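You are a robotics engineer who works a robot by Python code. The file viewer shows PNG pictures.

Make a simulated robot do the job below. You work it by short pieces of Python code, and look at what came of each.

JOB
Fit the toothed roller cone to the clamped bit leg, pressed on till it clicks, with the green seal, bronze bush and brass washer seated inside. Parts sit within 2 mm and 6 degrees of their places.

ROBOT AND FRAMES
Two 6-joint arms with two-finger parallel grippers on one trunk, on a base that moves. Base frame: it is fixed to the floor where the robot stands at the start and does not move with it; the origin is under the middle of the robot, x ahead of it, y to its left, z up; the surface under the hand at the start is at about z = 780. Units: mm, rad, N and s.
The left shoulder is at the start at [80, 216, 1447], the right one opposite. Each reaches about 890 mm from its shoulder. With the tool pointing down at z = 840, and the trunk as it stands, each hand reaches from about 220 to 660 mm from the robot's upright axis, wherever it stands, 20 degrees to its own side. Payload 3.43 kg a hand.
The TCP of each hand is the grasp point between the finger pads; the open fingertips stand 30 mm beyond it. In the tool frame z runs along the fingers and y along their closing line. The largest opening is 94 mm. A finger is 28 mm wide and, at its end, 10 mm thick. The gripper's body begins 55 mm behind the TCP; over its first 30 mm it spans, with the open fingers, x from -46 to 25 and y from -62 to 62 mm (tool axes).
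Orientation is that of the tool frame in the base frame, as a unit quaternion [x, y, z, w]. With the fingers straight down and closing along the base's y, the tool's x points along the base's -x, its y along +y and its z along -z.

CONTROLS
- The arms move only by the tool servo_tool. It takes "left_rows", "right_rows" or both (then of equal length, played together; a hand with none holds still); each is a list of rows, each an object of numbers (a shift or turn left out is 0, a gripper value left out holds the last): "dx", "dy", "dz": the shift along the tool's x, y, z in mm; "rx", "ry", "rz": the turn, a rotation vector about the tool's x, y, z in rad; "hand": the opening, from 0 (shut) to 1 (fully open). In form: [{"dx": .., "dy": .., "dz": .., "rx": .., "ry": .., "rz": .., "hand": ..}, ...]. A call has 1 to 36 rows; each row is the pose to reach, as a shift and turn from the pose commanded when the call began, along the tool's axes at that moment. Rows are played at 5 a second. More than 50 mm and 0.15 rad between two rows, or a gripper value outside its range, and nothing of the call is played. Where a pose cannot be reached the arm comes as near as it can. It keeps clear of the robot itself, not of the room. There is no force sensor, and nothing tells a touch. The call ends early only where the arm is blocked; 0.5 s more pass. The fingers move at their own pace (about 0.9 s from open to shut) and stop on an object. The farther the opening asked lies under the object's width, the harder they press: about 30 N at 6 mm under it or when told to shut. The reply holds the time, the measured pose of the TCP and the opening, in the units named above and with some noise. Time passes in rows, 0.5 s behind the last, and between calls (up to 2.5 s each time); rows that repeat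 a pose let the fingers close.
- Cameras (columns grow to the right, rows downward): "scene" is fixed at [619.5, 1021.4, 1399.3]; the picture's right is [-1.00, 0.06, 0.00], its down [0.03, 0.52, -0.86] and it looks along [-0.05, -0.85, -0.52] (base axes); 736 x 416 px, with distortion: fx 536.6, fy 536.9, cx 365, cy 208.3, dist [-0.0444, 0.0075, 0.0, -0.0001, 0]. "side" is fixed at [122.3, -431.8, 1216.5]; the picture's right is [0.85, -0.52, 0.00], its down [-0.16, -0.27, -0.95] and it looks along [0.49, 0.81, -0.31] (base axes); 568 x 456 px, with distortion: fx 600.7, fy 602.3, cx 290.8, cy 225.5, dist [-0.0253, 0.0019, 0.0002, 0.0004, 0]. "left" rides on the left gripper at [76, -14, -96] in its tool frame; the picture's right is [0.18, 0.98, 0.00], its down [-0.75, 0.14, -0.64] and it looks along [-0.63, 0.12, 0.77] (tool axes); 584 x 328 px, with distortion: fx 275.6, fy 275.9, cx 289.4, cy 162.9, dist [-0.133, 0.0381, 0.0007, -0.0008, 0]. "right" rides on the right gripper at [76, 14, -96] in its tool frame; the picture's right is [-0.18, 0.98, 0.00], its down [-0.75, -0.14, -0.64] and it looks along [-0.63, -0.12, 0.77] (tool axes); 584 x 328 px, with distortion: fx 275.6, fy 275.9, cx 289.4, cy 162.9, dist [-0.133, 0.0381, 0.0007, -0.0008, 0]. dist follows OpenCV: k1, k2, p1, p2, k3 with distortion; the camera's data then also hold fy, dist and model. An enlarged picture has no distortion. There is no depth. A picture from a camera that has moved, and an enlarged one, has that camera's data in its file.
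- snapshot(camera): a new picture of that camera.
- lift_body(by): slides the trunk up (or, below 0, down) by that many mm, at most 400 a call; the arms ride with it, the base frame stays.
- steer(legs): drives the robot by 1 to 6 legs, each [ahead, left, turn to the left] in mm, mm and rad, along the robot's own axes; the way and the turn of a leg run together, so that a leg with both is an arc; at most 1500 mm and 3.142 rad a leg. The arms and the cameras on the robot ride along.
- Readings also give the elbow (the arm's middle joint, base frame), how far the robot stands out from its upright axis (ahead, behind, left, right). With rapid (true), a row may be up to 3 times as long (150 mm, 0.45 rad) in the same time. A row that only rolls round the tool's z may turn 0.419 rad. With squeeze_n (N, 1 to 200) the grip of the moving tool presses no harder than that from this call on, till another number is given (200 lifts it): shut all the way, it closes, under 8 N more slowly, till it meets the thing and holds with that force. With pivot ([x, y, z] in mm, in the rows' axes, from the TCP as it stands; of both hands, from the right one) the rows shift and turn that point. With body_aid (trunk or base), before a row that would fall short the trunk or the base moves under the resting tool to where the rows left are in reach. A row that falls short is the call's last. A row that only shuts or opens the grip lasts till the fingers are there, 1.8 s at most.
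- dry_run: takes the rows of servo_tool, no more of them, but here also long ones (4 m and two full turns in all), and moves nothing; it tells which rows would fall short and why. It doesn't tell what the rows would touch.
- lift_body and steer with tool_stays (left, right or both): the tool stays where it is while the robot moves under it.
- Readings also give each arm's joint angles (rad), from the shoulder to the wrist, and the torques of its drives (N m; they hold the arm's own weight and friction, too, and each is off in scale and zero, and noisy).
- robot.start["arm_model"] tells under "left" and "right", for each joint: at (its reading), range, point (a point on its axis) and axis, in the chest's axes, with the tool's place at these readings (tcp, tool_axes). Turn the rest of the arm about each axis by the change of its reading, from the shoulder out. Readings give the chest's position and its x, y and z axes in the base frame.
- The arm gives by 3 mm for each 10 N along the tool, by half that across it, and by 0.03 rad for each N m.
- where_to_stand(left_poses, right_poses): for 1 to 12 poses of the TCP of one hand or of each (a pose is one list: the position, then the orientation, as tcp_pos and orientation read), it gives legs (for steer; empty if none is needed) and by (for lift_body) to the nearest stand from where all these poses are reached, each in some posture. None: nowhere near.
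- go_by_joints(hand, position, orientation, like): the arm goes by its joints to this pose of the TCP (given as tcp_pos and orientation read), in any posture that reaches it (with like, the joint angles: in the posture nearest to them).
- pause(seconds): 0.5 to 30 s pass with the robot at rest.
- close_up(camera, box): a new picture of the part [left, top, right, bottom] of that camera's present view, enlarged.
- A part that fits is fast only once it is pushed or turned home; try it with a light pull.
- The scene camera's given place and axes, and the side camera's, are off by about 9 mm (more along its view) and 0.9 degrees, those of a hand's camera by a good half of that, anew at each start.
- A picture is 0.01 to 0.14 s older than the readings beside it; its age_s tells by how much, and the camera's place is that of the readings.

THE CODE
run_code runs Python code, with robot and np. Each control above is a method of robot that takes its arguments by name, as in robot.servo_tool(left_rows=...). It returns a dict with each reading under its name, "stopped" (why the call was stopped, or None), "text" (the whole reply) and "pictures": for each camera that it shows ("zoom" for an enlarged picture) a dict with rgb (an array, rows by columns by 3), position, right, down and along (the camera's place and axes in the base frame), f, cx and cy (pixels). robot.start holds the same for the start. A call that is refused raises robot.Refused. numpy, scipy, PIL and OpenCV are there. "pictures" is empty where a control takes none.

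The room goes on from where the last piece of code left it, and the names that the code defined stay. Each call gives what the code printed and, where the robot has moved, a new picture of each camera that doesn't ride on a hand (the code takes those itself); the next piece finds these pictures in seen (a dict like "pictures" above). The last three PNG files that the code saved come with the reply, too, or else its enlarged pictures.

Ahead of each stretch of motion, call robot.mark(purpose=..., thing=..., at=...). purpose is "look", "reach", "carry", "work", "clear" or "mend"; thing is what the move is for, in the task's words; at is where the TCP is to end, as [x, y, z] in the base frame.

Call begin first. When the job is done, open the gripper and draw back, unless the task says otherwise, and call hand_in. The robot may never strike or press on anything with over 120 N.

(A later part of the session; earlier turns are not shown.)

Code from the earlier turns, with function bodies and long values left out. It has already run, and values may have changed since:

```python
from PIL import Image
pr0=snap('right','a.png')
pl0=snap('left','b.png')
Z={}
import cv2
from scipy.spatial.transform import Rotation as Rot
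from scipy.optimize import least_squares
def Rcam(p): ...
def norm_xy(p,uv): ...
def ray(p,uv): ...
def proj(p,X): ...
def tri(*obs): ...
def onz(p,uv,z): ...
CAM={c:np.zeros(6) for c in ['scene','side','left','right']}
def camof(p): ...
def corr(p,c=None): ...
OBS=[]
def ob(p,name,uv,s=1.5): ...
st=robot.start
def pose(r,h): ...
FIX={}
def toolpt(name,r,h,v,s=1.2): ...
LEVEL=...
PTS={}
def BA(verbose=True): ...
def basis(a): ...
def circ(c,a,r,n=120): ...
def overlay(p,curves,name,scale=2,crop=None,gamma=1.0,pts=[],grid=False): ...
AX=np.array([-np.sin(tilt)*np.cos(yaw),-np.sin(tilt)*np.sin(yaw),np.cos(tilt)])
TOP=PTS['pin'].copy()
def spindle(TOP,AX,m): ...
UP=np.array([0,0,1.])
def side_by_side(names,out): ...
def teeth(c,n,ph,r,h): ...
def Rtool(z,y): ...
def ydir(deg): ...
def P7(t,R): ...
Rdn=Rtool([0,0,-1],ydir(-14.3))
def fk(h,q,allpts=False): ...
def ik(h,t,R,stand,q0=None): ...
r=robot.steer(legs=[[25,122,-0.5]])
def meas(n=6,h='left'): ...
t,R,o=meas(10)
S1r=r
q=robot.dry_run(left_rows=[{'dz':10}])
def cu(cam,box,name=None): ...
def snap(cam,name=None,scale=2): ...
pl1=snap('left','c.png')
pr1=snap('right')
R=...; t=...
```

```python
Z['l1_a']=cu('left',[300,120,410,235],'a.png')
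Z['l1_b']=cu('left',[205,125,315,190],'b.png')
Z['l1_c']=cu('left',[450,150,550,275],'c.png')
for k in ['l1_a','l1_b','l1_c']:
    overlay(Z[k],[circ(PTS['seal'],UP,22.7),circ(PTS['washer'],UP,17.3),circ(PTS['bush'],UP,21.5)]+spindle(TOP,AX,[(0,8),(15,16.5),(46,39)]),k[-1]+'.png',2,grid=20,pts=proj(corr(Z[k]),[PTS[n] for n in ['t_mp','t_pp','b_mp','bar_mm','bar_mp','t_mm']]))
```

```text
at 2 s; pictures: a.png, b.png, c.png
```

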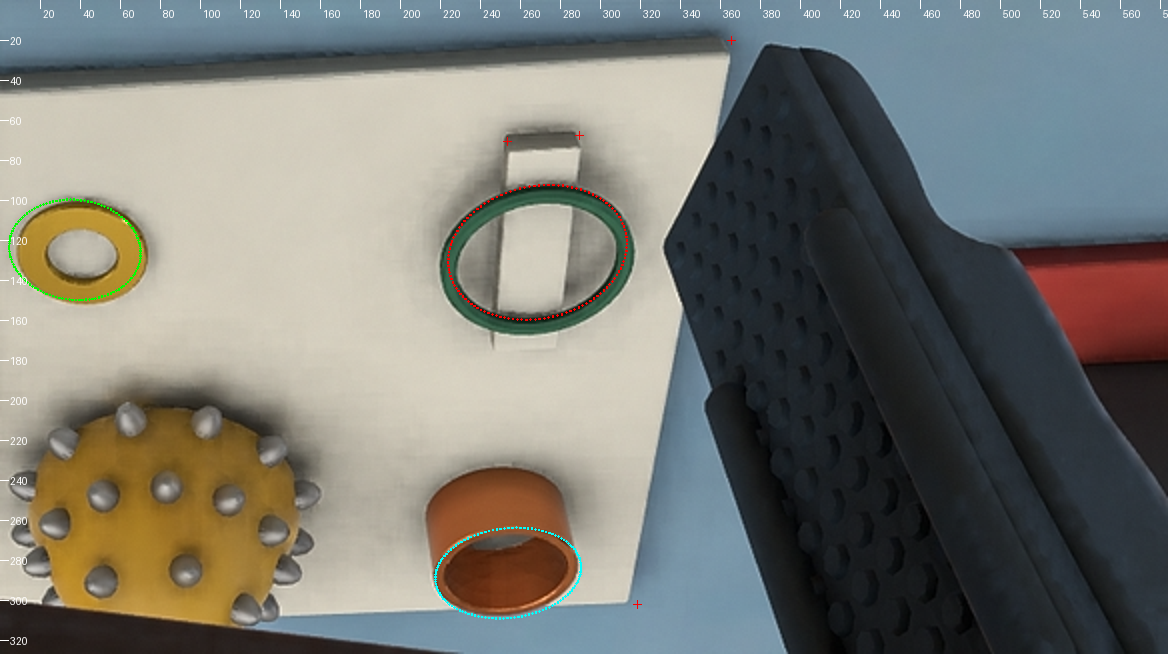

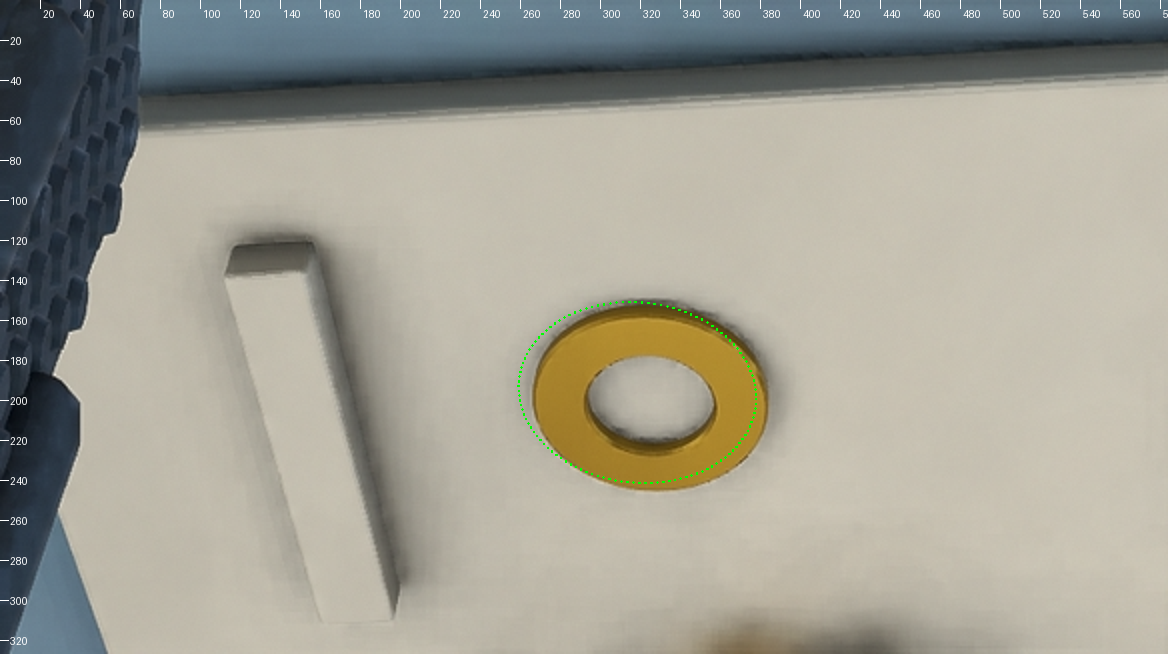

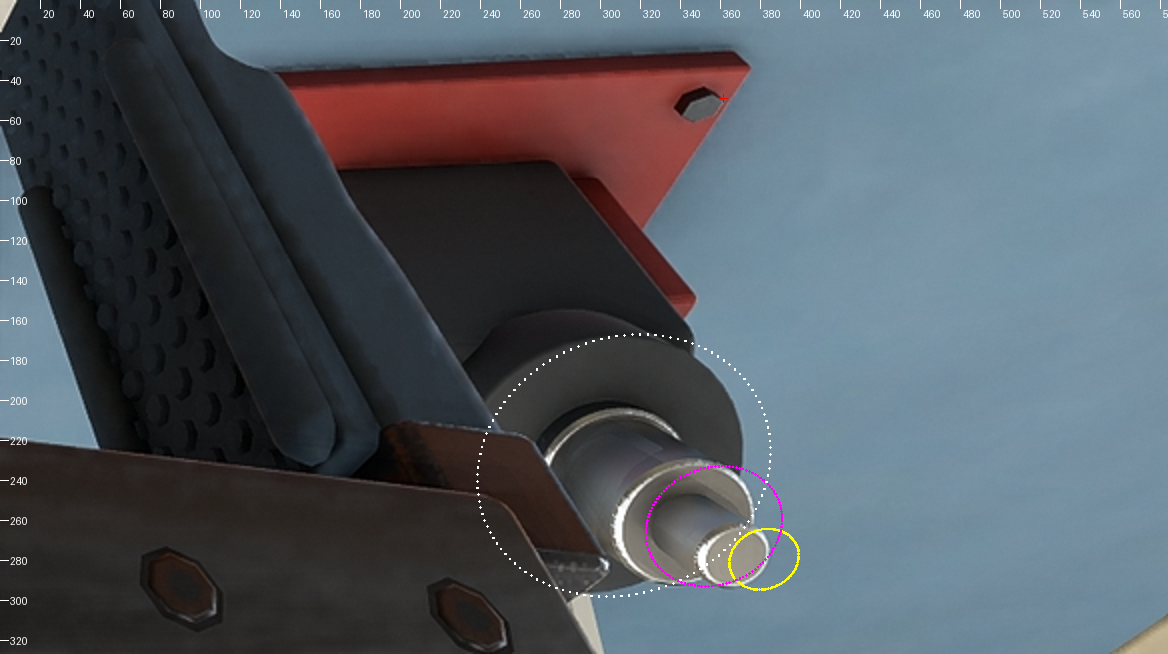

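```python
MNT={'left':(np.array([76.3,-14.3,-96.2]),Rot.from_rotvec([-0.5823,-0.4808,1.3272]).as_matrix()),
     'right':(np.array([76.0,14.1,-96.0]),Rot.from_rotvec([-0.5044,-0.6062,1.6778]).as_matrix())}
STOP={};STOP0={}
def addstop(name,r,h='left',p=None):
    t,R=pose(r,h)
    if p is None: p=snap(h)
    R2=Rcam(p)@MNT[h][1].T; Rm=Rot.from_matrix([R,R2]).mean().as_matrix()
    t2=np.array(p['position'])-Rm@MNT[h][0]
    STOP0[name]=((t+t2)/2,Rm);STOP[name]=STOP0[name]
    return STOP[name]
addstop('L0',st,'left',pl0);addstop('R0',st,'right',pr0);addstop('L1',S1r,'left',pl1);addstop('R1',S1r,'right',pr1)
for k,p in Z.items():
    pre=k.split('_')[0]
    if pre in('l','r','l1'): p['stop']={'l':'L0','r':'R0','l1':'L1'}[pre]
def corr(p,c=None,S=None):
    cam=camof(p)
    if c is None: c=CAM[cam]
    if 'stop' in p:
        t,Rt=(S or STOP)[p['stop']]; pos=t+Rt@MNT[cam][0]; R=Rt@MNT[cam][1]
    else: R=Rcam(p);pos=np.array(p['position'])
    q=dict(p);q['position']=pos+R@c[:3]
    q['right'],q['down'],q['along']=(R@Rot.from_rotvec(c[3:]).as_matrix()).T
    return q
OBS=[o for o in OBS if o[1] not in FIX]
for n in FIX: PTS.pop(n,None)
TOBS=[]
def tob(p,stop,v,uv,s_mm=0.6): TOBS.append((p,stop,np.array(v,float),np.array(uv,float),s_mm))
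tob(Z['sc_rf'],'R0',(0,56,29.5),(353,385));tob(Z['sc_lf'],'L0',(0,56,29.5),(420,385));tob(Z['sc_lf'],'L0',(0,-47,30),(283,215))
tob(Z['sd_rf'],'R0',(0,47,30),(90,291));tob(Z['sd_rf'],'R0',(0,-56,29.5),(425,379));tob(Z['sd_lf'],'L0',(0,-56,29.5),(372,420))
tob(Z['sc_lf1'],'L1',(0,56,29.5),(328,376));tob(Z['sd_lf1'],'L1',(0,-56,29.5),(245,387))
tob(Z['l_f2'],'L0',(13.5,46.9,30),(207,131),.4);tob(Z['l_f2'],'L0',(-13.5,46.9,30),(129,283),.4);tob(Z['l_f1'],'L0',(13.5,-46.9,30),(477,108),.4)
ob(Z['l1_a'],'seal',(268,129),1);ob(Z['l1_a'],'bush',(252.5,284.5),1);ob(Z['l1_a'],'t_mp',(364,26),1.5);ob(Z['l1_a'],'t_pp',(314,300),1.5)
ob(Z['l1_a'],'bar_mm',(253,75),1.5);ob(Z['l1_a'],'bar_mp',(289.5,74),1.5);ob(Z['l1_b'],'washer',(325,201.5),1)
ob(Z['l1_c'],'pin',(367.5,279),1);ob(Z['l1_c'],'b_mp',(350.5,53.5),1)
def BA(verbose=True):
    names=sorted({o[1] for o in OBS}); cams=list(CAM)
    stops=sorted({o[0]['stop'] for o in OBS if 'stop' in o[0]}|{o[1] for o in TOBS})
    x0=[CAM[c] for c in cams]
    for n in names:
        x0.append(PTS[n] if n in PTS else tri(*[(corr(o[0]),o[2]) for o in OBS if o[1]==n])[0])
    x0=np.r_[np.concatenate(x0),np.zeros(6*len(stops))];k0=24+3*len(names)
    def unpack(x):
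        return {c:x[6*i:6*i+6] for i,c in enumerate(cams)},{n:x[24+3*i:27+3*i] for i,n in enumerate(names)},{s:x[k0+6*i:k0+6*i+6] for i,s in enumerate(stops)}
    def mk(D): return {s:(STOP0[s][0]+d[:3],Rot.from_rotvec(d[3:]).as_matrix()@STOP0[s][1]) for s,d in D.items()}
    def res(x):
        C,P,D=unpack(x);S=mk(D);r=[];cache={}
        def cp(p):
            if id(p) not in cache: cache[id(p)]=corr(p,C[camof(p)],S)
            return cache[id(p)]
        for p,n,uv,s in OBS: r+=list((proj(cp(p),P[n])[0]-uv)/s)
        for p,sn,v,uv,s in TOBS:
            X=S[sn][0]+S[sn][1]@v;q=cp(p);r+=list((proj(q,X)[0]-uv)/q['f']*((X-q['position'])@q['along'])/s)
        for c in cams: r+=list(C[c]/((1 if c in('scene','side') else 0.55)*np.array([5,5,8,.01,.01,.01])))
        for d in D.values(): r+=list(d/[.4,.4,.4,.0013,.0013,.0013])
        for g,s in LEVEL:
            zz=np.array([P[n][2] for n in g]); r+=list((zz-zz.mean())/s)
        return np.array(r)
    u=[1,1,1,.001,.001,.001]
    sol=least_squares(res,x0,x_scale=np.r_[np.tile(u,4),np.ones(3*len(names)),np.tile(u,len(stops))])
    C,P,D=unpack(sol.x); CAM.update({c:v.copy() for c,v in C.items()}); PTS.update({n:v.copy() for n,v in P.items()});STOP.update(mk(D))
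    sd=np.sqrt(np.diag(np.linalg.inv(sol.jac.T@sol.jac))); Cs,Ps,_=unpack(sd)
    if verbose:
        print('cost',sol.cost,len(sol.fun)-len(x0))
        for c in cams: print(c,C[c][:3],np.degrees(C[c][3:]),'+-',Cs[c][:3],np.degrees(Cs[c][3:]))
        for n in names: print(n,P[n],Ps[n].round(1),[tuple(sol.fun[2*i:2*i+2].round(1).tolist()) for i,o in enumerate(OBS) if o[1]==n])
        print('tool',sol.fun[2*len(OBS):2*len(OBS)+2*len(TOBS)].reshape(-1,2).round(1).tolist())
        for s,d in D.items(): print(s,d[:3],d[3:]*1000)
BA()
```

```text
cost 30.11800315445385 81
scene [9.976 4.176 4.731] [-0.974  1.259 -0.14 ] +- [2.561 2.202 1.811] [0.132 0.147 0.092]
side [ 1.754 -3.578 -9.005] [-0.729 -0.054 -0.132] +- [1.793 1.56  1.202] [0.127 0.136 0.088]
left [-6.876 -5.993 -6.379] [-0.377  0.158 -0.36 ] +- [0.519 0.467 0.649] [0.122 0.148 0.119]
right [-0.237 -0.02  -0.299] [-0.008 -0.136  0.614] +- [1.606 1.858 2.058] [0.25  0.209 0.183]
b_mm [607.036 342.845 792.058] [0.8 1.  0.9] [(-0.0, 0.4), (0.2, 0.3), (0.1, -0.0)]
b_mp [642.924 481.676 791.992] [1.  1.1 0.9] [(-0.1, -0.5), (0.6, -0.4), (0.3, -0.8)]
b_pm [746.897 307.292 792.012] [1.2 1.2 1. ] [(0.1, -0.2), (-0.0, -0.1)]
b_pp [782.703 446.681 792.013] [1.1 1.3 0.9] [(0.5, 0.2), (0.1, 0.7)]
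bar_mm [508.881 232.131 796.405] [0.7 0.8 0.7] [(0.3, -0.5), (-0.2, -0.8), (-0.0, -0.1), (0.2, 0.1)]
bar_mp [512.877 249.256 796.444] [0.7 0.8 0.7] [(0.0, 0.4), (-0.7, 0.0), (-0.1, 0.1), (-0.2, -0.8)]
bush [653.316 201.156 812.5  ] [0.8 0.9 0.8] [(0.5, 1.0), (-0.5, 0.2), (-0.3, 0.3), (-0.3, 1.2)]
cb1 [671.032 340.161 818.12 ] [1.2 1.6 1.3] [(0.2, -0.0), (0.1, -0.1)]
cb2 [710.024 329.95  818.126] [1.3 1.6 1.3] [(0.1, 0.1), (0.1, -0.0)]
pin [643.845 407.663 933.077] [0.9 1.  0.8] [(-0.1, 0.0), (-0.3, 0.2), (-0.1, 0.3)]
seal [544.359 232.614 799.059] [0.7 0.8 0.7] [(0.0, 0.2), (-0.5, 0.4), (-0.0, 0.8)]
t_mm [438.226  37.971 787.507] [0.9 1.2 0.8] [(-0.1, -0.4), (-0.2, -0.3)]
t_mp [502.871 288.763 787.675] [0.8 0.9 0.8] [(-0.6, 0.1), (-0.0, 0.6), (0.0, -0.4), (0.2, -0.2)]
t_pm [650.802 -16.302 787.551] [1.1 1.2 0.8] [(-0.2, -0.1), (0.7, -0.4), (0.3, -0.9)]
t_pp [715.571 234.706 787.54 ] [1.2 1.2 0.8] [(-0.1, -0.2), (-0.2, -0.2), (0.1, 0.3)]
tab [339.674 -24.419 778.526] [1.1 1.6 1.7] [(-0.0, -0.1), (0.0, -0.0)]
washer [512.092 117.83  791.591] [0.6 0.7 0.6] [(-0.4, 0.2), (-0.1, -0.2), (-0.2, -0.1)]
tool [[0.3, -0.1], [0.0, -0.5], [0.4, 0.7], [-1.4, -0.2], [1.8, 0.1], [0.6, 0.1], [0.3, -0.4], [-0.3, -0.5], [-0.4, -0.6], [-0.2, -0.5], [0.2, 0.5]]
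L0 [-0.132  0.045  0.007] [-0.03   0.408  0.133]
L1 [ 0.167 -0.151  0.081] [-0.252 -1.003  0.087]
R0 [ 0.026  0.117 -0.088] [ 0.306 -0.072 -0.914]
at 2 s; pictures: none, as the robot has not moved
```

```python
from scipy.interpolate import CubicSpline, PchipInterpolator
CMD=[STOP['L1'][0].copy(),STOP['L1'][1].copy(),94.0]
LOG=[]
def torows(seq):
    t0,R0=CMD[0],CMD[1];rows=[]
    for t,R,o in seq:
        d=R0.T@(t-t0);v=Rot.from_matrix(R0.T@R).as_rotvec()
        row=dict(dx=d[0],dy=d[1],dz=d[2],rx=v[0],ry=v[1],rz=v[2])
        if o is not None: row['hand']=min(1,max(0,o/94.))
        rows.append({k:round(float(x),5) for k,x in row.items()})
    return rows
def plan(wps,speed=32,rspeed=0.09,blend=25,nmin=2):
    # wps: (pos,R,opening or None); polyline with rounded corners, eased at both ends
    P=[CMD[0]]+[np.array(w[0],float) for w in wps]
    V=[np.zeros(3)]+[Rot.from_matrix(CMD[1].T@w[1]).as_rotvec() for w in wps]
    O=[CMD[2]]
    for w in wps: O.append(O[-1] if w[2] is None else w[2])
    X=np.c_[np.array(P),np.array(V),O]
    L=np.maximum(np.maximum(np.linalg.norm(np.diff(X[:,:3],axis=0),axis=1),np.linalg.norm(np.diff(X[:,3:6],axis=0),axis=1)*speed/rspeed),1e-3)
    s=np.r_[0,np.cumsum(L)]
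    def at(u):
        x=np.array([np.interp(u,s,X[:,j]) for j in range(7)])
        for i in range(1,len(s)-1):
            b=min(blend,L[i-1]/2,L[i]/2);d=u-s[i]
            if abs(d)<b: x=x+((X[i+1]-X[i])/L[i]-(X[i]-X[i-1])/L[i-1])*(b-abs(d))**2/(4*b)
        return x
    n=max(nmin,int(np.ceil(s[-1]/speed/0.75)));assert n<=36,n
    tt=np.linspace(0,1,1001);v=np.minimum(1,np.minimum(tt/.22,(1-tt)/.28));c=np.cumsum(v);c=(c-c[0])/(c[-1]-c[0])
    seq=[];useo=any(w[2] is not None for w in wps)
    for k in range(1,n+1):
        x=at(s[-1]*np.interp(k/n,tt,c));seq.append((x[:3],CMD[1]@Rot.from_rotvec(x[3:6]).as_matrix(),x[6] if useo else None))
    return seq
def play(seq,name=None,check=True,**kw):
    rows=torows(seq)
    if check:
        d=robot.dry_run(left_rows=rows)
        if 'every row is in reach' not in d['text']: print('DRY:',d['text']);raise RuntimeError('not in reach')
    r=robot.servo_tool(left_rows=rows,**kw)
    CMD[0],CMD[1]=seq[-1][0].copy(),seq[-1][1].copy()
    for q in seq:
        if q[2] is not None: CMD[2]=q[2]
    name=name or 'S%d'%len(LOG)
    t,R=addstop(name,r);LOG.append((name,r,CMD[0].copy(),CMD[1].copy()))
    print(name,'clock',r['clock'],'stopped',r['stopped'],'tcp',t.round(2),'err(tool)',(CMD[1].T@(t-CMD[0])).round(2),'rot mrad',(Rot.from_matrix(CMD[1].T@R).as_rotvec()*1000).round(1),'open',r['left_opening'],'tq',r['left_joint torques'],'chest',r['chest position'])
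    play.last=name;play.r=r
    return r
def box_at(cam,X,w=None,stop=None):
    p={'scene':robot.start['pictures']['scene'],'side':robot.start['pictures']['side']}.get(cam)
    if p is None: p={**pl1,'stop':stop or play.last}
    p={**p,'cam':cam};uv=proj(corr(p),X)[0];H,W=p['rgb'].shape[:2]
    w=w or W/6;h=w*H/W
    x0=min(max(uv[0]-w/2,0),W-w);y0=min(max(uv[1]-h/2,0),H-h)
    return [x0,y0,x0+w,y0+h]
def zoom(cam,X,w=None,name=None):
    p=cu(cam,box_at(cam,X,w),name)
    if cam=='left': p['stop']=play.last
    return p
def fingers(stop,o):
    t,R=STOP[stop];cs=[]
    for sg in(1,-1):
        a=np.array([[14,o/2,10],[14,o/2,30],[-14,o/2,30],[-14,o/2,10],[-14,o/2,30],[-14,o/2+10,30],[14,o/2+10,30],[14,o/2,30]])*[1,sg,1]
        cs.append(np.vstack([np.linspace(a[i],a[i+1],14) for i in range(len(a)-1)])@R.T+t)
    return cs
sp=PTS['seal']
goal=np.array([sp[0],sp[1],858.])
robot.mark(purpose='reach',thing='green seal',at=goal.tolist())
r=play(plan([([sp[0]-15,sp[1],915],Rdn,68),(goal,Rdn,68)],blend=45),'L2')
Z['l2_a']=zoom('left',sp,130);Z['sc2']=zoom('scene',sp+[0,0,15]);Z['sd2']=zoom('side',sp+[0,0,15],130)
for k,n in [('l2_a','a.png'),('sc2','b.png'),('sd2','c.png')]:
    overlay(Z[k],[circ(sp,UP,22.7)]+fingers('L2',r['left_opening']),n,2,grid=20,gamma=.7,pts=proj(corr(Z[k]),[PTS[n] for n in ['t_mp','bar_mm','bar_mp']]))
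```

```text
L2 clock 4.8 stopped None tcp [545.28 232.76 856.37] err(tool) [-0.86  0.37  1.63] rot mrad [-1.1  4.9 -5. ] open 67.9 tq [0.39, 6.4, -0.25, 7.85, 0.03, -0.1, 0.03] chest [54.2, 111.1, 1446.4]
at 5 s; pictures: scene, side, a.png, b.png, c.png
```

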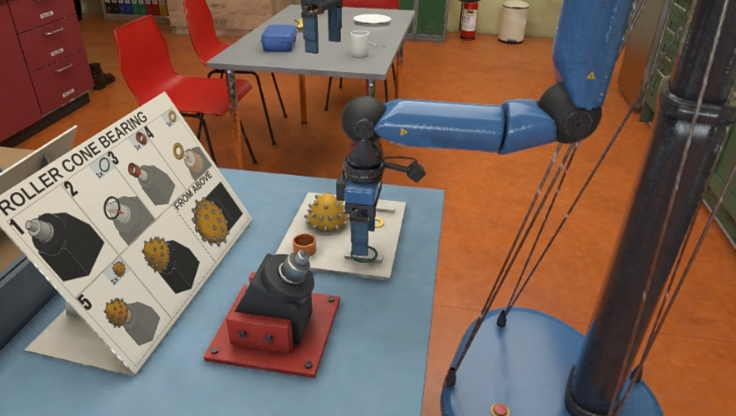

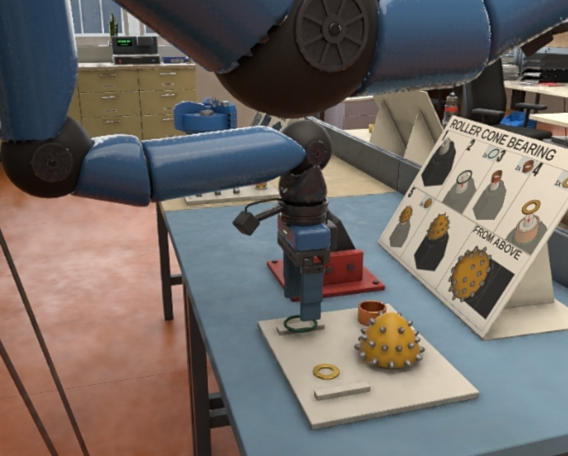

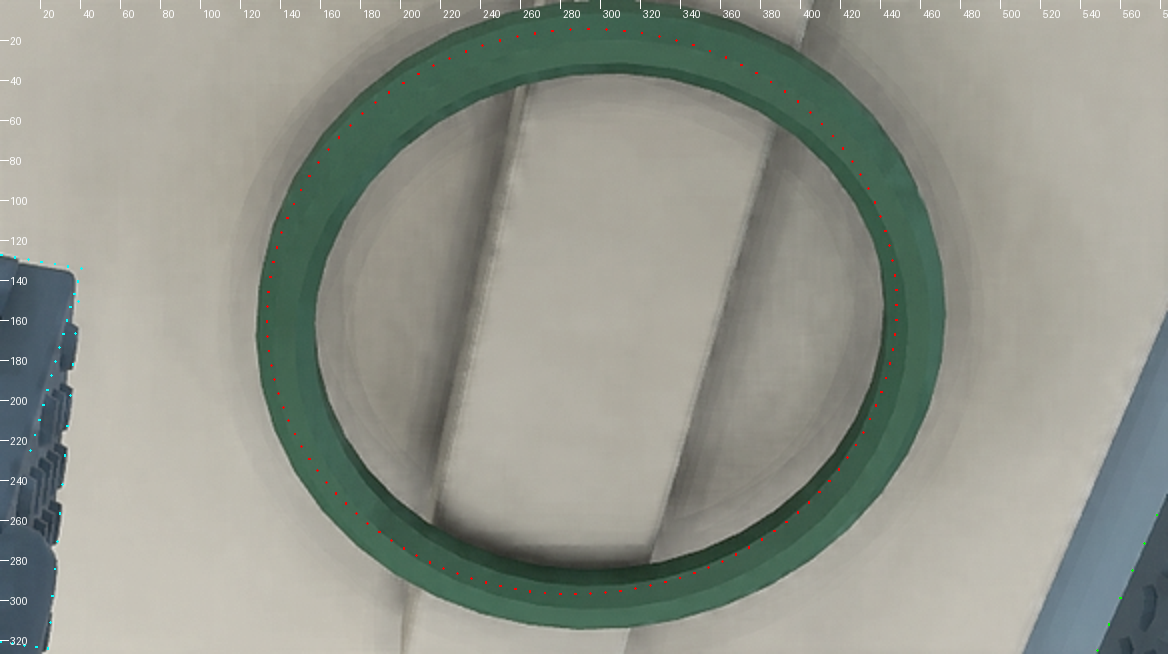

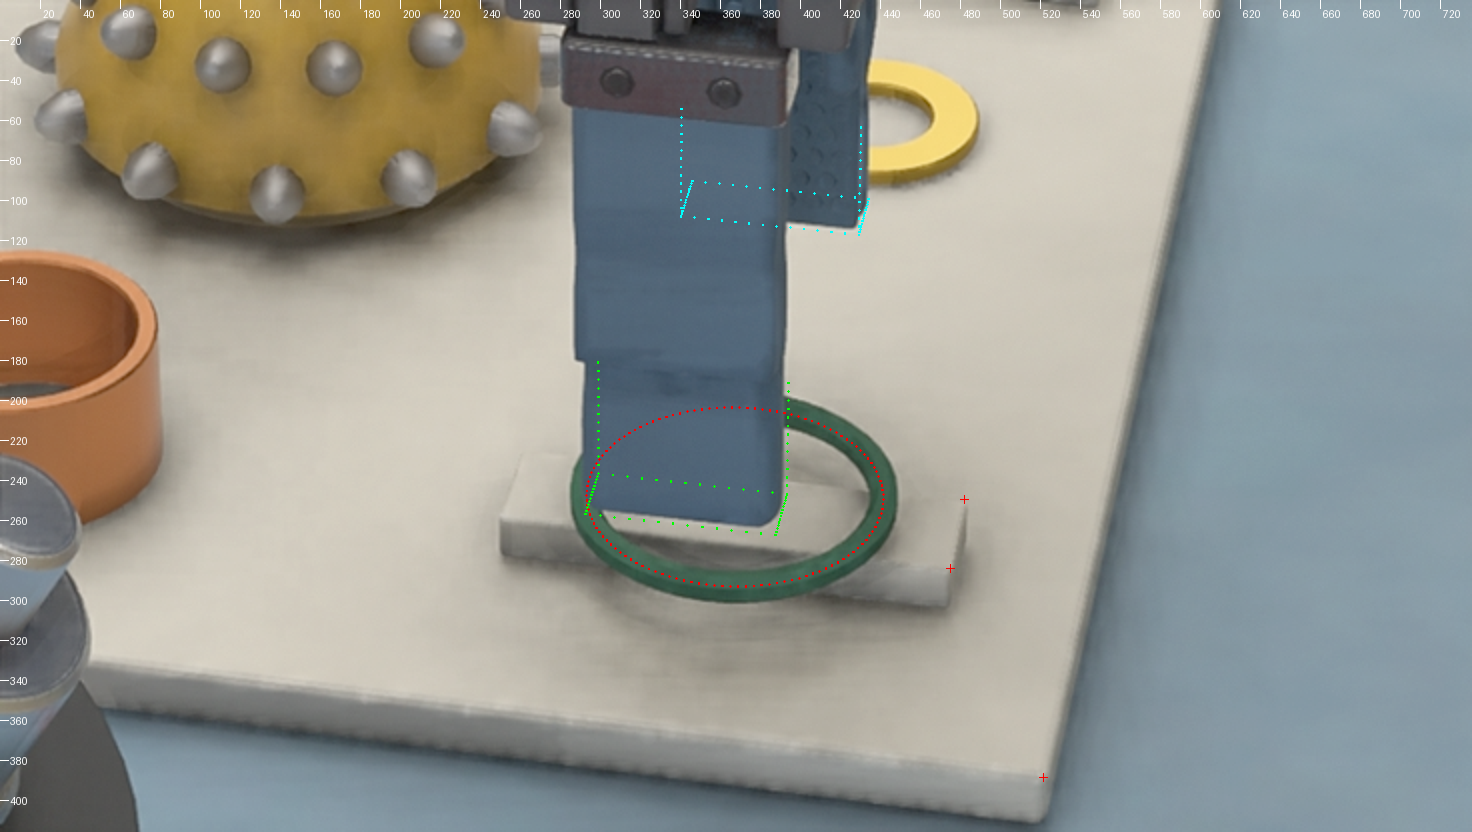

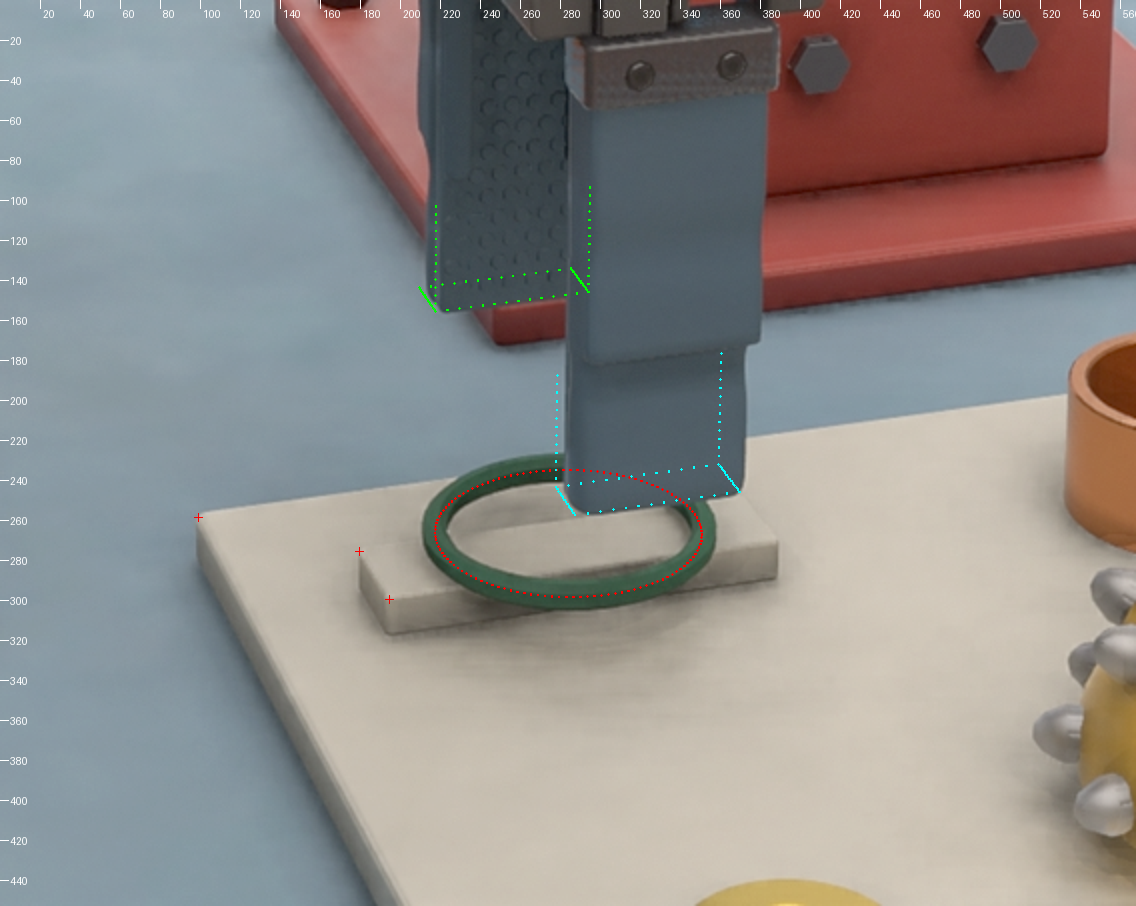

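```python
def green_edges(p):
    a=cv2.GaussianBlur(p['rgb'].astype(np.float32),(0,0),0.8)+4
    g=(a[...,1]-np.maximum(a[...,0],a[...,2]))/a.sum(2)
    m=(g>0.035).astype(np.uint8);m=cv2.morphologyEx(m,cv2.MORPH_OPEN,np.ones((3,3)))
    cs,_=cv2.findContours(m,cv2.RETR_LIST,cv2.CHAIN_APPROX_NONE)
    P=np.vstack([c[:,0] for c in cs if len(c)>60]).astype(float);H,W=m.shape
    P=P[(P[:,0]>1)&(P[:,1]>1)&(P[:,0]<W-2)&(P[:,1]<H-2)]
    return P[::max(1,len(P)//250)]
def rays(q,P):
    n=norm_xy(q,P);d=np.c_[n,np.ones(len(n))]@Rcam(q).T;return np.array(q['position']),d/np.linalg.norm(d,axis=1)[:,None]
def raycirc(o,D,c,a,r):
    C=circ(c,a,r,360)-o
    d2=(C**2).sum(1)[None,:]-(D@C.T)**2
    return np.sqrt(np.maximum(d2.min(1),0))
def fit_seal(ps,c0,a0,free_axis=True,R=22.75,fixc=None):
    data=[rays(corr(p),green_edges(p)) for p in ps];u,v,a0=basis(a0)
    def un(x): 
        a=a0+x[3]*u+x[4]*v;return c0+x[:3],a/np.linalg.norm(a)
    def f(x):
        c,a=un(x)
        r=[raycirc(o,D,c,a,R)-x[5+i] for i,(o,D) in enumerate(data)]
        return np.r_[np.concatenate(r),x[3:5]*(1 if free_axis else 1e3),(x[5:]-2.4)*2]
    s=least_squares(f,np.r_[np.zeros(5),np.full(len(ps),2.4)],loss='soft_l1',f_scale=.2,x_scale=np.r_[1,1,1,.03,.03,np.ones(len(ps))],diff_step=None)
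    c,a=un(s.x);return c,a,s.x[5:],np.median(np.abs(s.fun))
for k in ['l2_a','sc2','sd2','sc_seal','sd_seal','l1_a']:
    c,a,tr,e=fit_seal([Z[k]],sp,UP,False);print(k,c,proj(corr(Z[k]),c),tr,e)
```

```text
l2_a [545.197 233.893 798.556] [[299.309 170.498]] [2.261] 0.06576867152567178
sc2 [544.832 236.492 802.188] [[366.799 246.815]] [2.234] 0.15615771854210392
sd2 [542.781 230.051 801.144] [[284.089 264.485]] [2.157] 0.1513816044627514
sc_seal [545.118 238.989 804.101] [[385.31  292.824]] [2.192] 0.13873845897760084
sd_seal [542.784 229.948 801.17 ] [[274.371 170.155]] [2.254] 0.08850776226817536
l1_a [543.821 232.363 800.547] [[267.778 131.088]] [2.102] 0.12342176484496314
at 5 s; pictures: none, as the robot has not moved
```

```python
OBS=[o for o in OBS if o[1]!='seal']
ob(Z['l2_a'],'seal',(299.3,170.5),1.5);ob(Z['sc_seal'],'seal',(385.3,292.8),1);ob(Z['sd_seal'],'seal',(274.4,170.2),1);ob(Z['l1_a'],'seal',(267.8,131.1),.7)
Z['l2_b']=zoom('left',sp+[5,0,10],260)
tob(Z['sc2'],'L2',(0,34+9,29.5),(338,259),.5);tob(Z['sc2'],'L2',(10,-34,30),(415,113),.5)
tob(Z['sd2'],'L2',(0,-34-9,29.5),(329,251.5),.5);tob(Z['sd2'],'L2',(0,34,30),(256,151.5),.5)
tob(Z['l2_a'],'L2',(13.5,-34,30),(39,135),.3)
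BA()
overlay(Z['l2_b'],[circ(PTS['seal'],UP,22.7)]+fingers('L2',r['left_opening']),'a.png',2.5,grid=20,gamma=.6,pts=proj(corr(Z['l2_b']),[PTS[n] for n in ['t_mp','bar_mm','bar_mp']]))
```

```text
cost 34.033839902486285 93
scene [11.169  3.448  4.613] [-1.028  1.196 -0.166] +- [2.405 2.123 1.468] [0.125 0.14  0.08 ]
side [ 2.687 -2.907 -8.519] [-0.661 -0.135 -0.131] +- [1.575 1.315 1.126] [0.097 0.112 0.084]
left [-7.212 -5.885 -6.24 ] [-0.36   0.276 -0.394] +- [0.382 0.384 0.573] [0.106 0.114 0.111]
right [ 0.208  0.091 -0.4  ] [-0.01  -0.083  0.592] +- [1.583 1.848 2.032] [0.249 0.204 0.181]
b_mm [606.805 343.608 792.521] [0.6 0.7 0.6] [(-0.0, 0.3), (0.0, 0.2), (0.0, -0.1)]
b_mp [642.491 482.496 792.487] [0.8 0.8 0.7] [(-0.1, -0.3), (0.4, -0.3), (0.2, -0.7)]
b_pm [746.648 308.073 792.49 ] [1.  1.  0.7] [(0.1, -0.2), (-0.0, -0.1)]
b_pp [782.282 447.481 792.491] [0.9 1.  0.7] [(0.4, 0.1), (0.1, 0.6)]
bar_mm [508.832 232.811 796.584] [0.6 0.6 0.6] [(0.3, -0.3), (-0.3, -0.8), (-0.2, -0.0), (0.2, 0.2)]
bar_mp [512.808 249.936 796.625] [0.6 0.6 0.6] [(-0.0, 0.5), (-0.7, 0.1), (-0.2, 0.2), (-0.2, -0.8)]
bush [653.304 202.015 812.679] [0.6 0.6 0.6] [(0.3, 1.1), (-0.7, 0.2), (-0.3, 0.3), (-0.4, 1.5)]
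cb1 [670.8   340.856 818.577] [1.1 1.5 1.1] [(0.1, -0.0), (0.1, -0.1)]
cb2 [709.785 330.687 818.583] [1.2 1.5 1.1] [(0.1, 0.1), (0.1, -0.0)]
pin [643.482 408.313 933.463] [0.7 0.7 0.6] [(-0.2, 0.1), (-0.5, 0.3), (-0.1, 0.4)]
seal [544.606 233.44  799.672] [0.4 0.4 0.4] [(-0.5, -0.2), (-0.3, -0.1), (0.0, -0.2), (0.8, -0.3)]
t_mm [438.441  38.567 787.591] [0.8 1.1 0.6] [(-0.1, -0.5), (-0.3, -0.3)]
t_mp [502.793 289.444 787.804] [0.7 0.7 0.6] [(-0.7, 0.3), (-0.1, 0.7), (0.0, -0.3), (0.1, -0.2)]
t_pm [650.972 -15.487 787.645] [1.  1.1 0.6] [(-0.2, -0.2), (0.7, -0.4), (0.3, -0.9)]
t_pp [715.626 235.765 787.641] [1.  0.9 0.6] [(-0.2, -0.1), (-0.2, -0.2), (0.0, 0.5)]
tab [340.016 -23.71  778.543] [1.  1.5 1.6] [(-0.0, -0.1), (0.0, -0.0)]
washer [512.24  118.575 791.634] [0.5 0.5 0.5] [(-0.5, 0.3), (-0.4, -0.2), (-0.4, 0.0)]
tool [[0.3, -0.4], [-0.2, -0.5], [0.4, 0.6], [-1.2, -0.0], [1.9, 0.1], [0.5, 0.2], [0.1, -0.4], [-0.6, -0.3], [-0.3, -0.7], [-0.1, -0.6], [0.2, 0.2], [1.0, -0.8], [0.5, 1.0], [0.0, -0.6], [1.0, 0.6], [0.4, 0.7]]
L0 [-0.1    0.06   0.052] [-0.033  0.173  0.127]
L1 [0.146 0.025 0.103] [ 0.128 -0.913  0.273]
L2 [ 0.034 -0.292 -0.044] [-0.24   0.071  0.05 ]
R0 [-0.016  0.222 -0.111] [ 0.33  -0.059 -0.877]
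at 5 s; pictures: a.png
```

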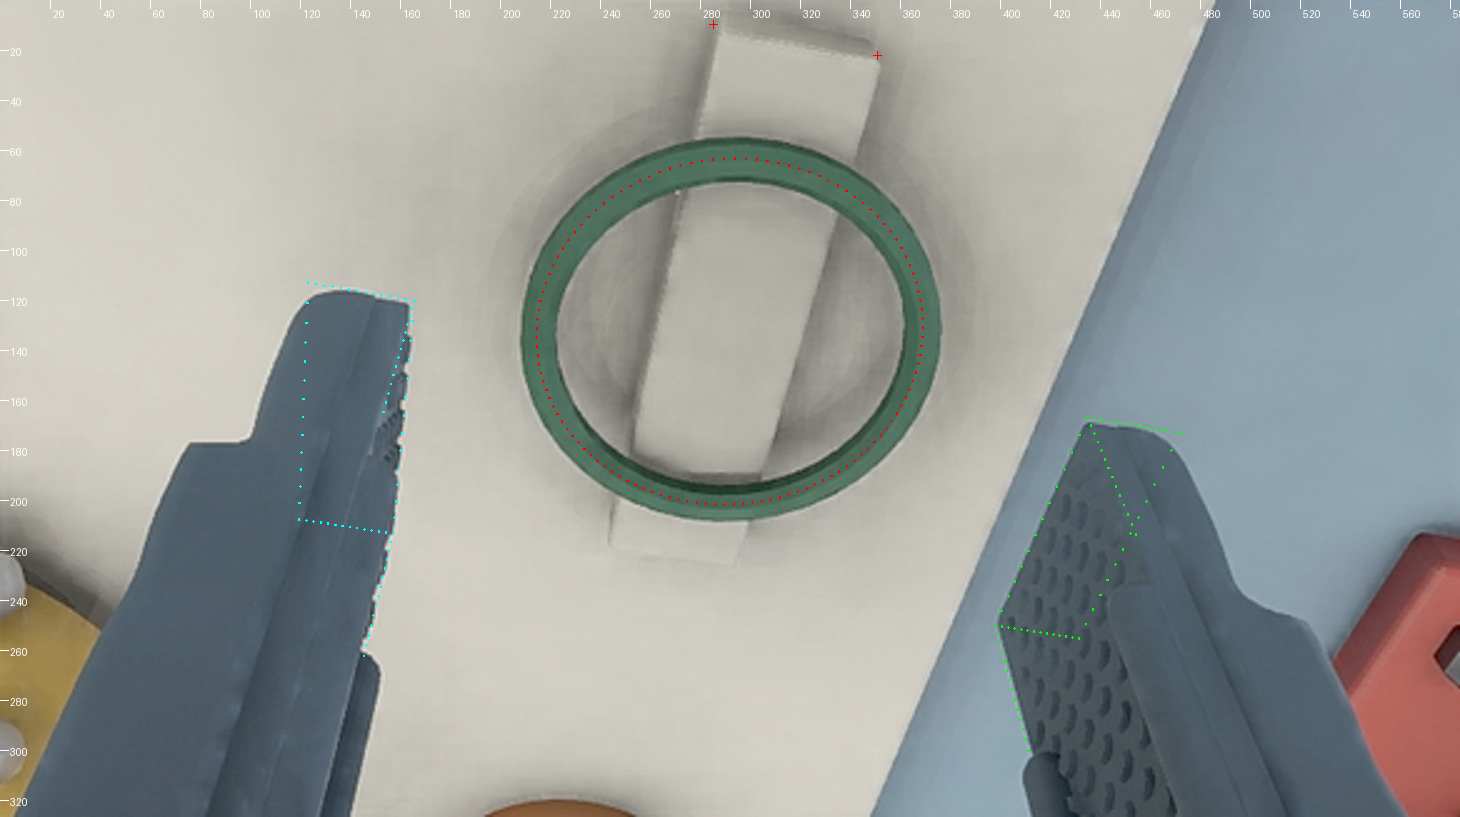

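```python
def bias():
    t,R=STOP[play.last];return t-CMD[0],Rot.from_matrix(R@CMD[1].T).as_rotvec()
def unb(t,R,b=None,kr=1.0):
    bt,br=b or bias();return np.array(t,float)-bt,Rot.from_rotvec(-kr*br).as_matrix()@R
def intool(X,stop=None):
    t,R=STOP[stop or play.last];return R.T@(np.array(X)-t)
sp=PTS['seal']
goal=sp+[0,0,26.7]
robot.mark(purpose='reach',thing='green seal',at=goal.tolist())
t,R=unb(goal,Rdn,kr=.7)
r=play(plan([(t,R,60)],speed=12),'L3')
print('seal in tool',intool(sp))
Z['l3']=zoom('left',sp,200);Z['sc3']=zoom('scene',sp+[0,0,15]);Z['sd3']=zoom('side',sp+[0,0,10])
c,a,tr,e=fit_seal([Z['l3']],sp,UP,False);print(intool(c),tr,e)
for k,n in [('l3','a.png'),('sc3','b.png'),('sd3','c.png')]:
    overlay(Z[k],[circ(sp,UP,22.7)]+fingers('L3',r['left_opening']),n,2,grid=20,gamma=.7)
```

```text
L3 clock 6.5 stopped None tcp [543.74 234.08 826.29] err(tool) [0.04 0.5  1.75] rot mrad [ 4.2  4.1 -2. ] open 64.1 tq [0.25, 7.22, -0.19, 7.51, 0.0, 0.04, 0.05] chest [54.3, 111.1, 1446.4]
seal in tool [-1.011 -0.272 26.621]
[-1.738  0.258 27.917] [2.26] 0.08717749604918312
at 6 s; pictures: scene, side, a.png, b.png, c.png
```

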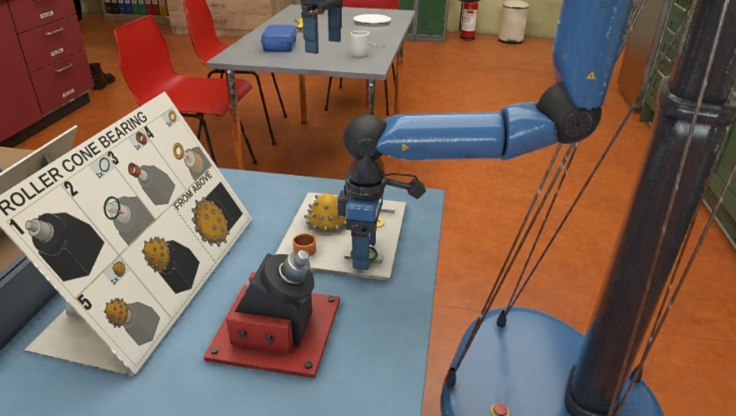

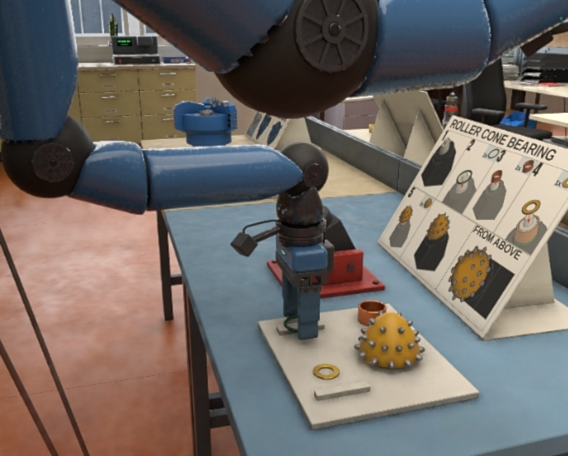

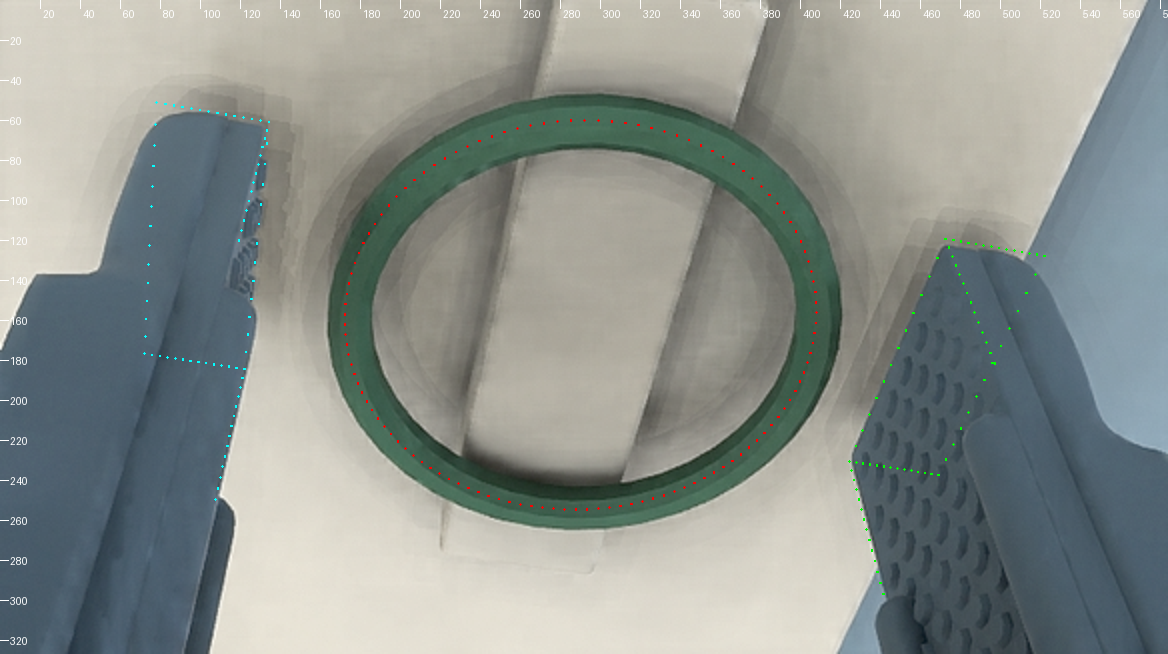

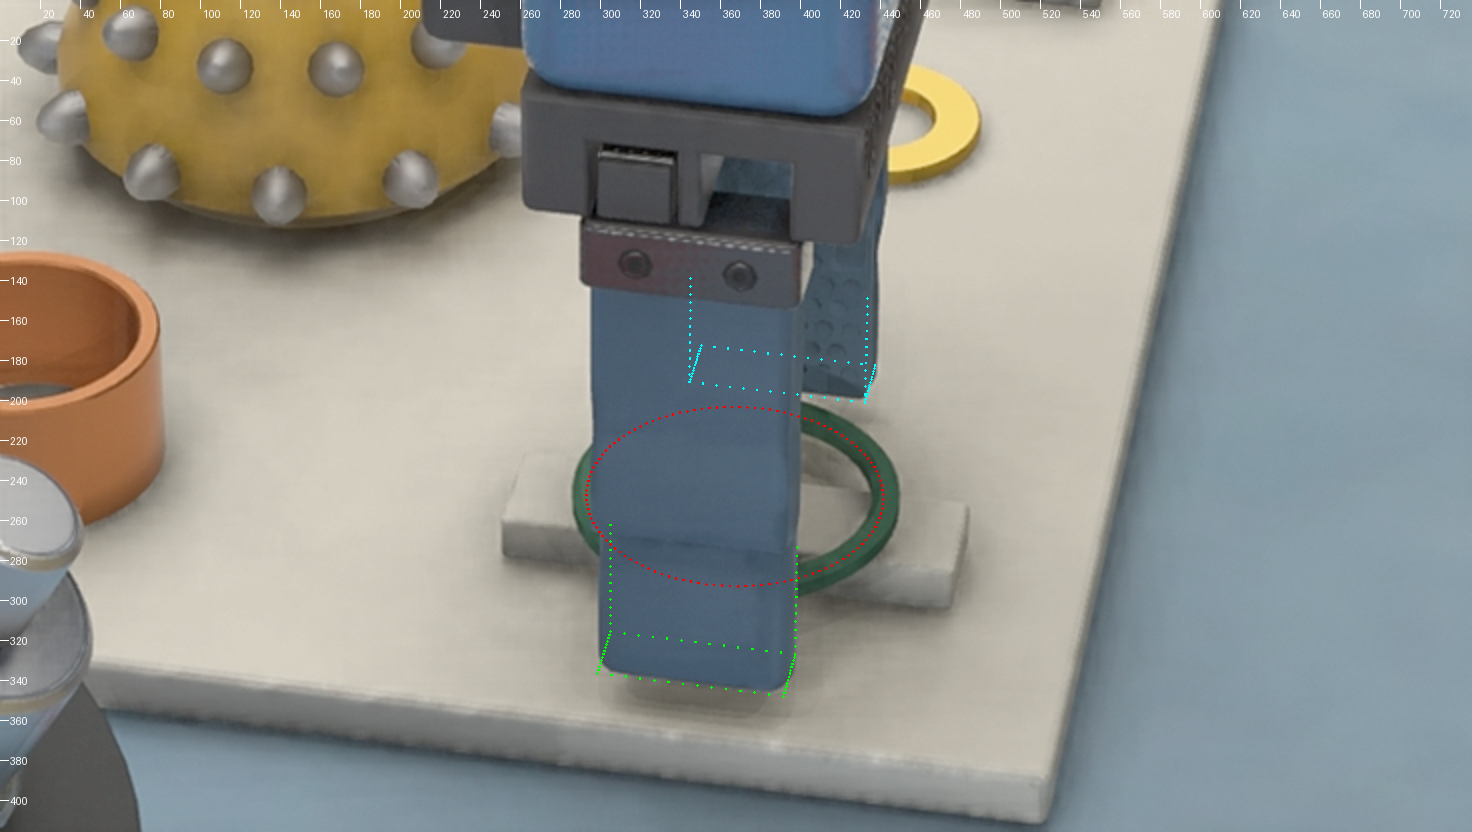

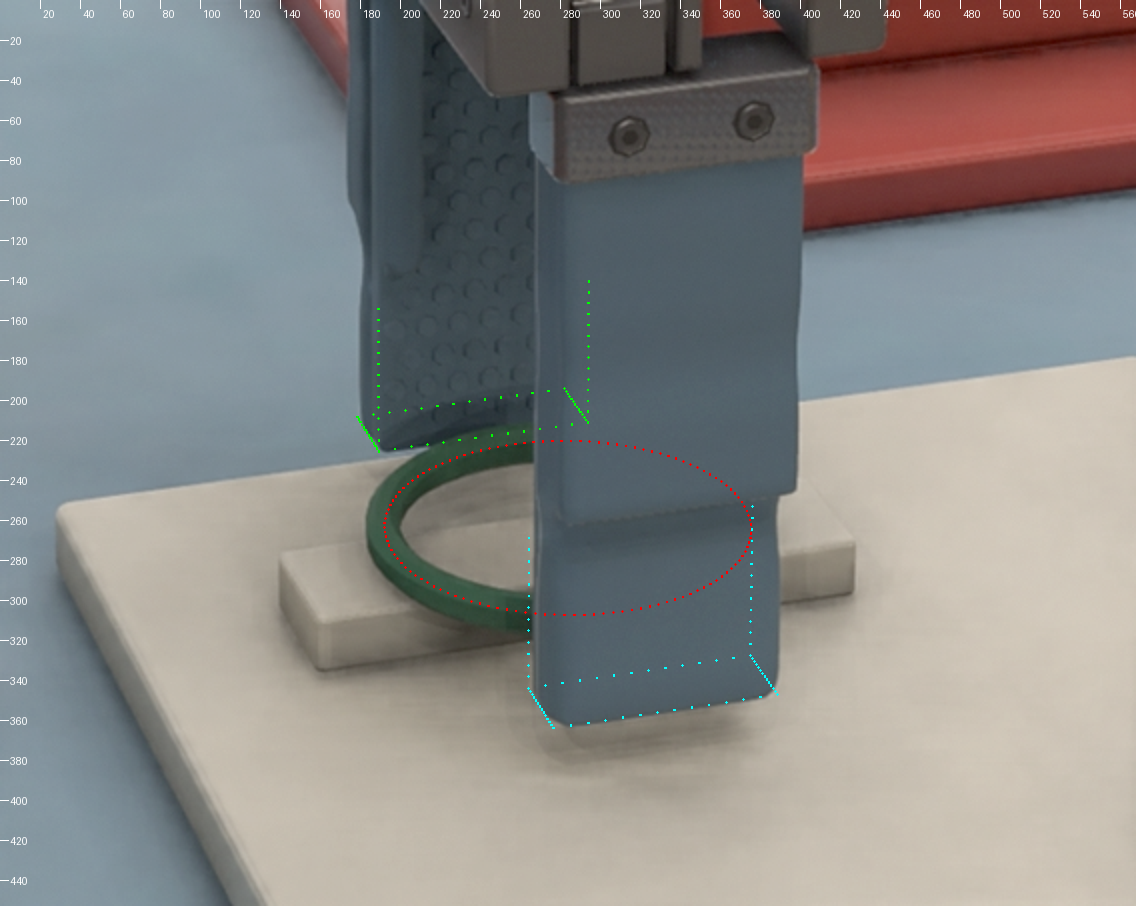

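```python
r=play([(CMD[0].copy(),CMD[1].copy(),42)],'L4',check=False)
Z['l4']=zoom('left',sp,160)
c,a,tr,e=fit_seal([Z['l4']],sp,UP,True,R=22.55);print(intool(c),STOP['L4'][1].T@a,tr,e)
overlay(Z['l4'],[circ(c,a,22.55)]+fingers('L4',r['left_opening']),'a.png',2,grid=20,gamma=.7)
```

```text
L4 clock 7.0 stopped None tcp [543.57 234.27 826.53] err(tool) [0.25 0.64 1.52] rot mrad [ 3.7  4.6 -0.9] open 49.4 tq [0.45, 7.03, -0.17, 7.73, 0.03, -0.01, 0.04] chest [54.2, 111.1, 1446.4]
[-0.946 -0.171 26.995] [ 0.001  0.002 -1.   ] [2.245] 0.08976680657932912
at 7 s; pictures: scene, side, a.png
```

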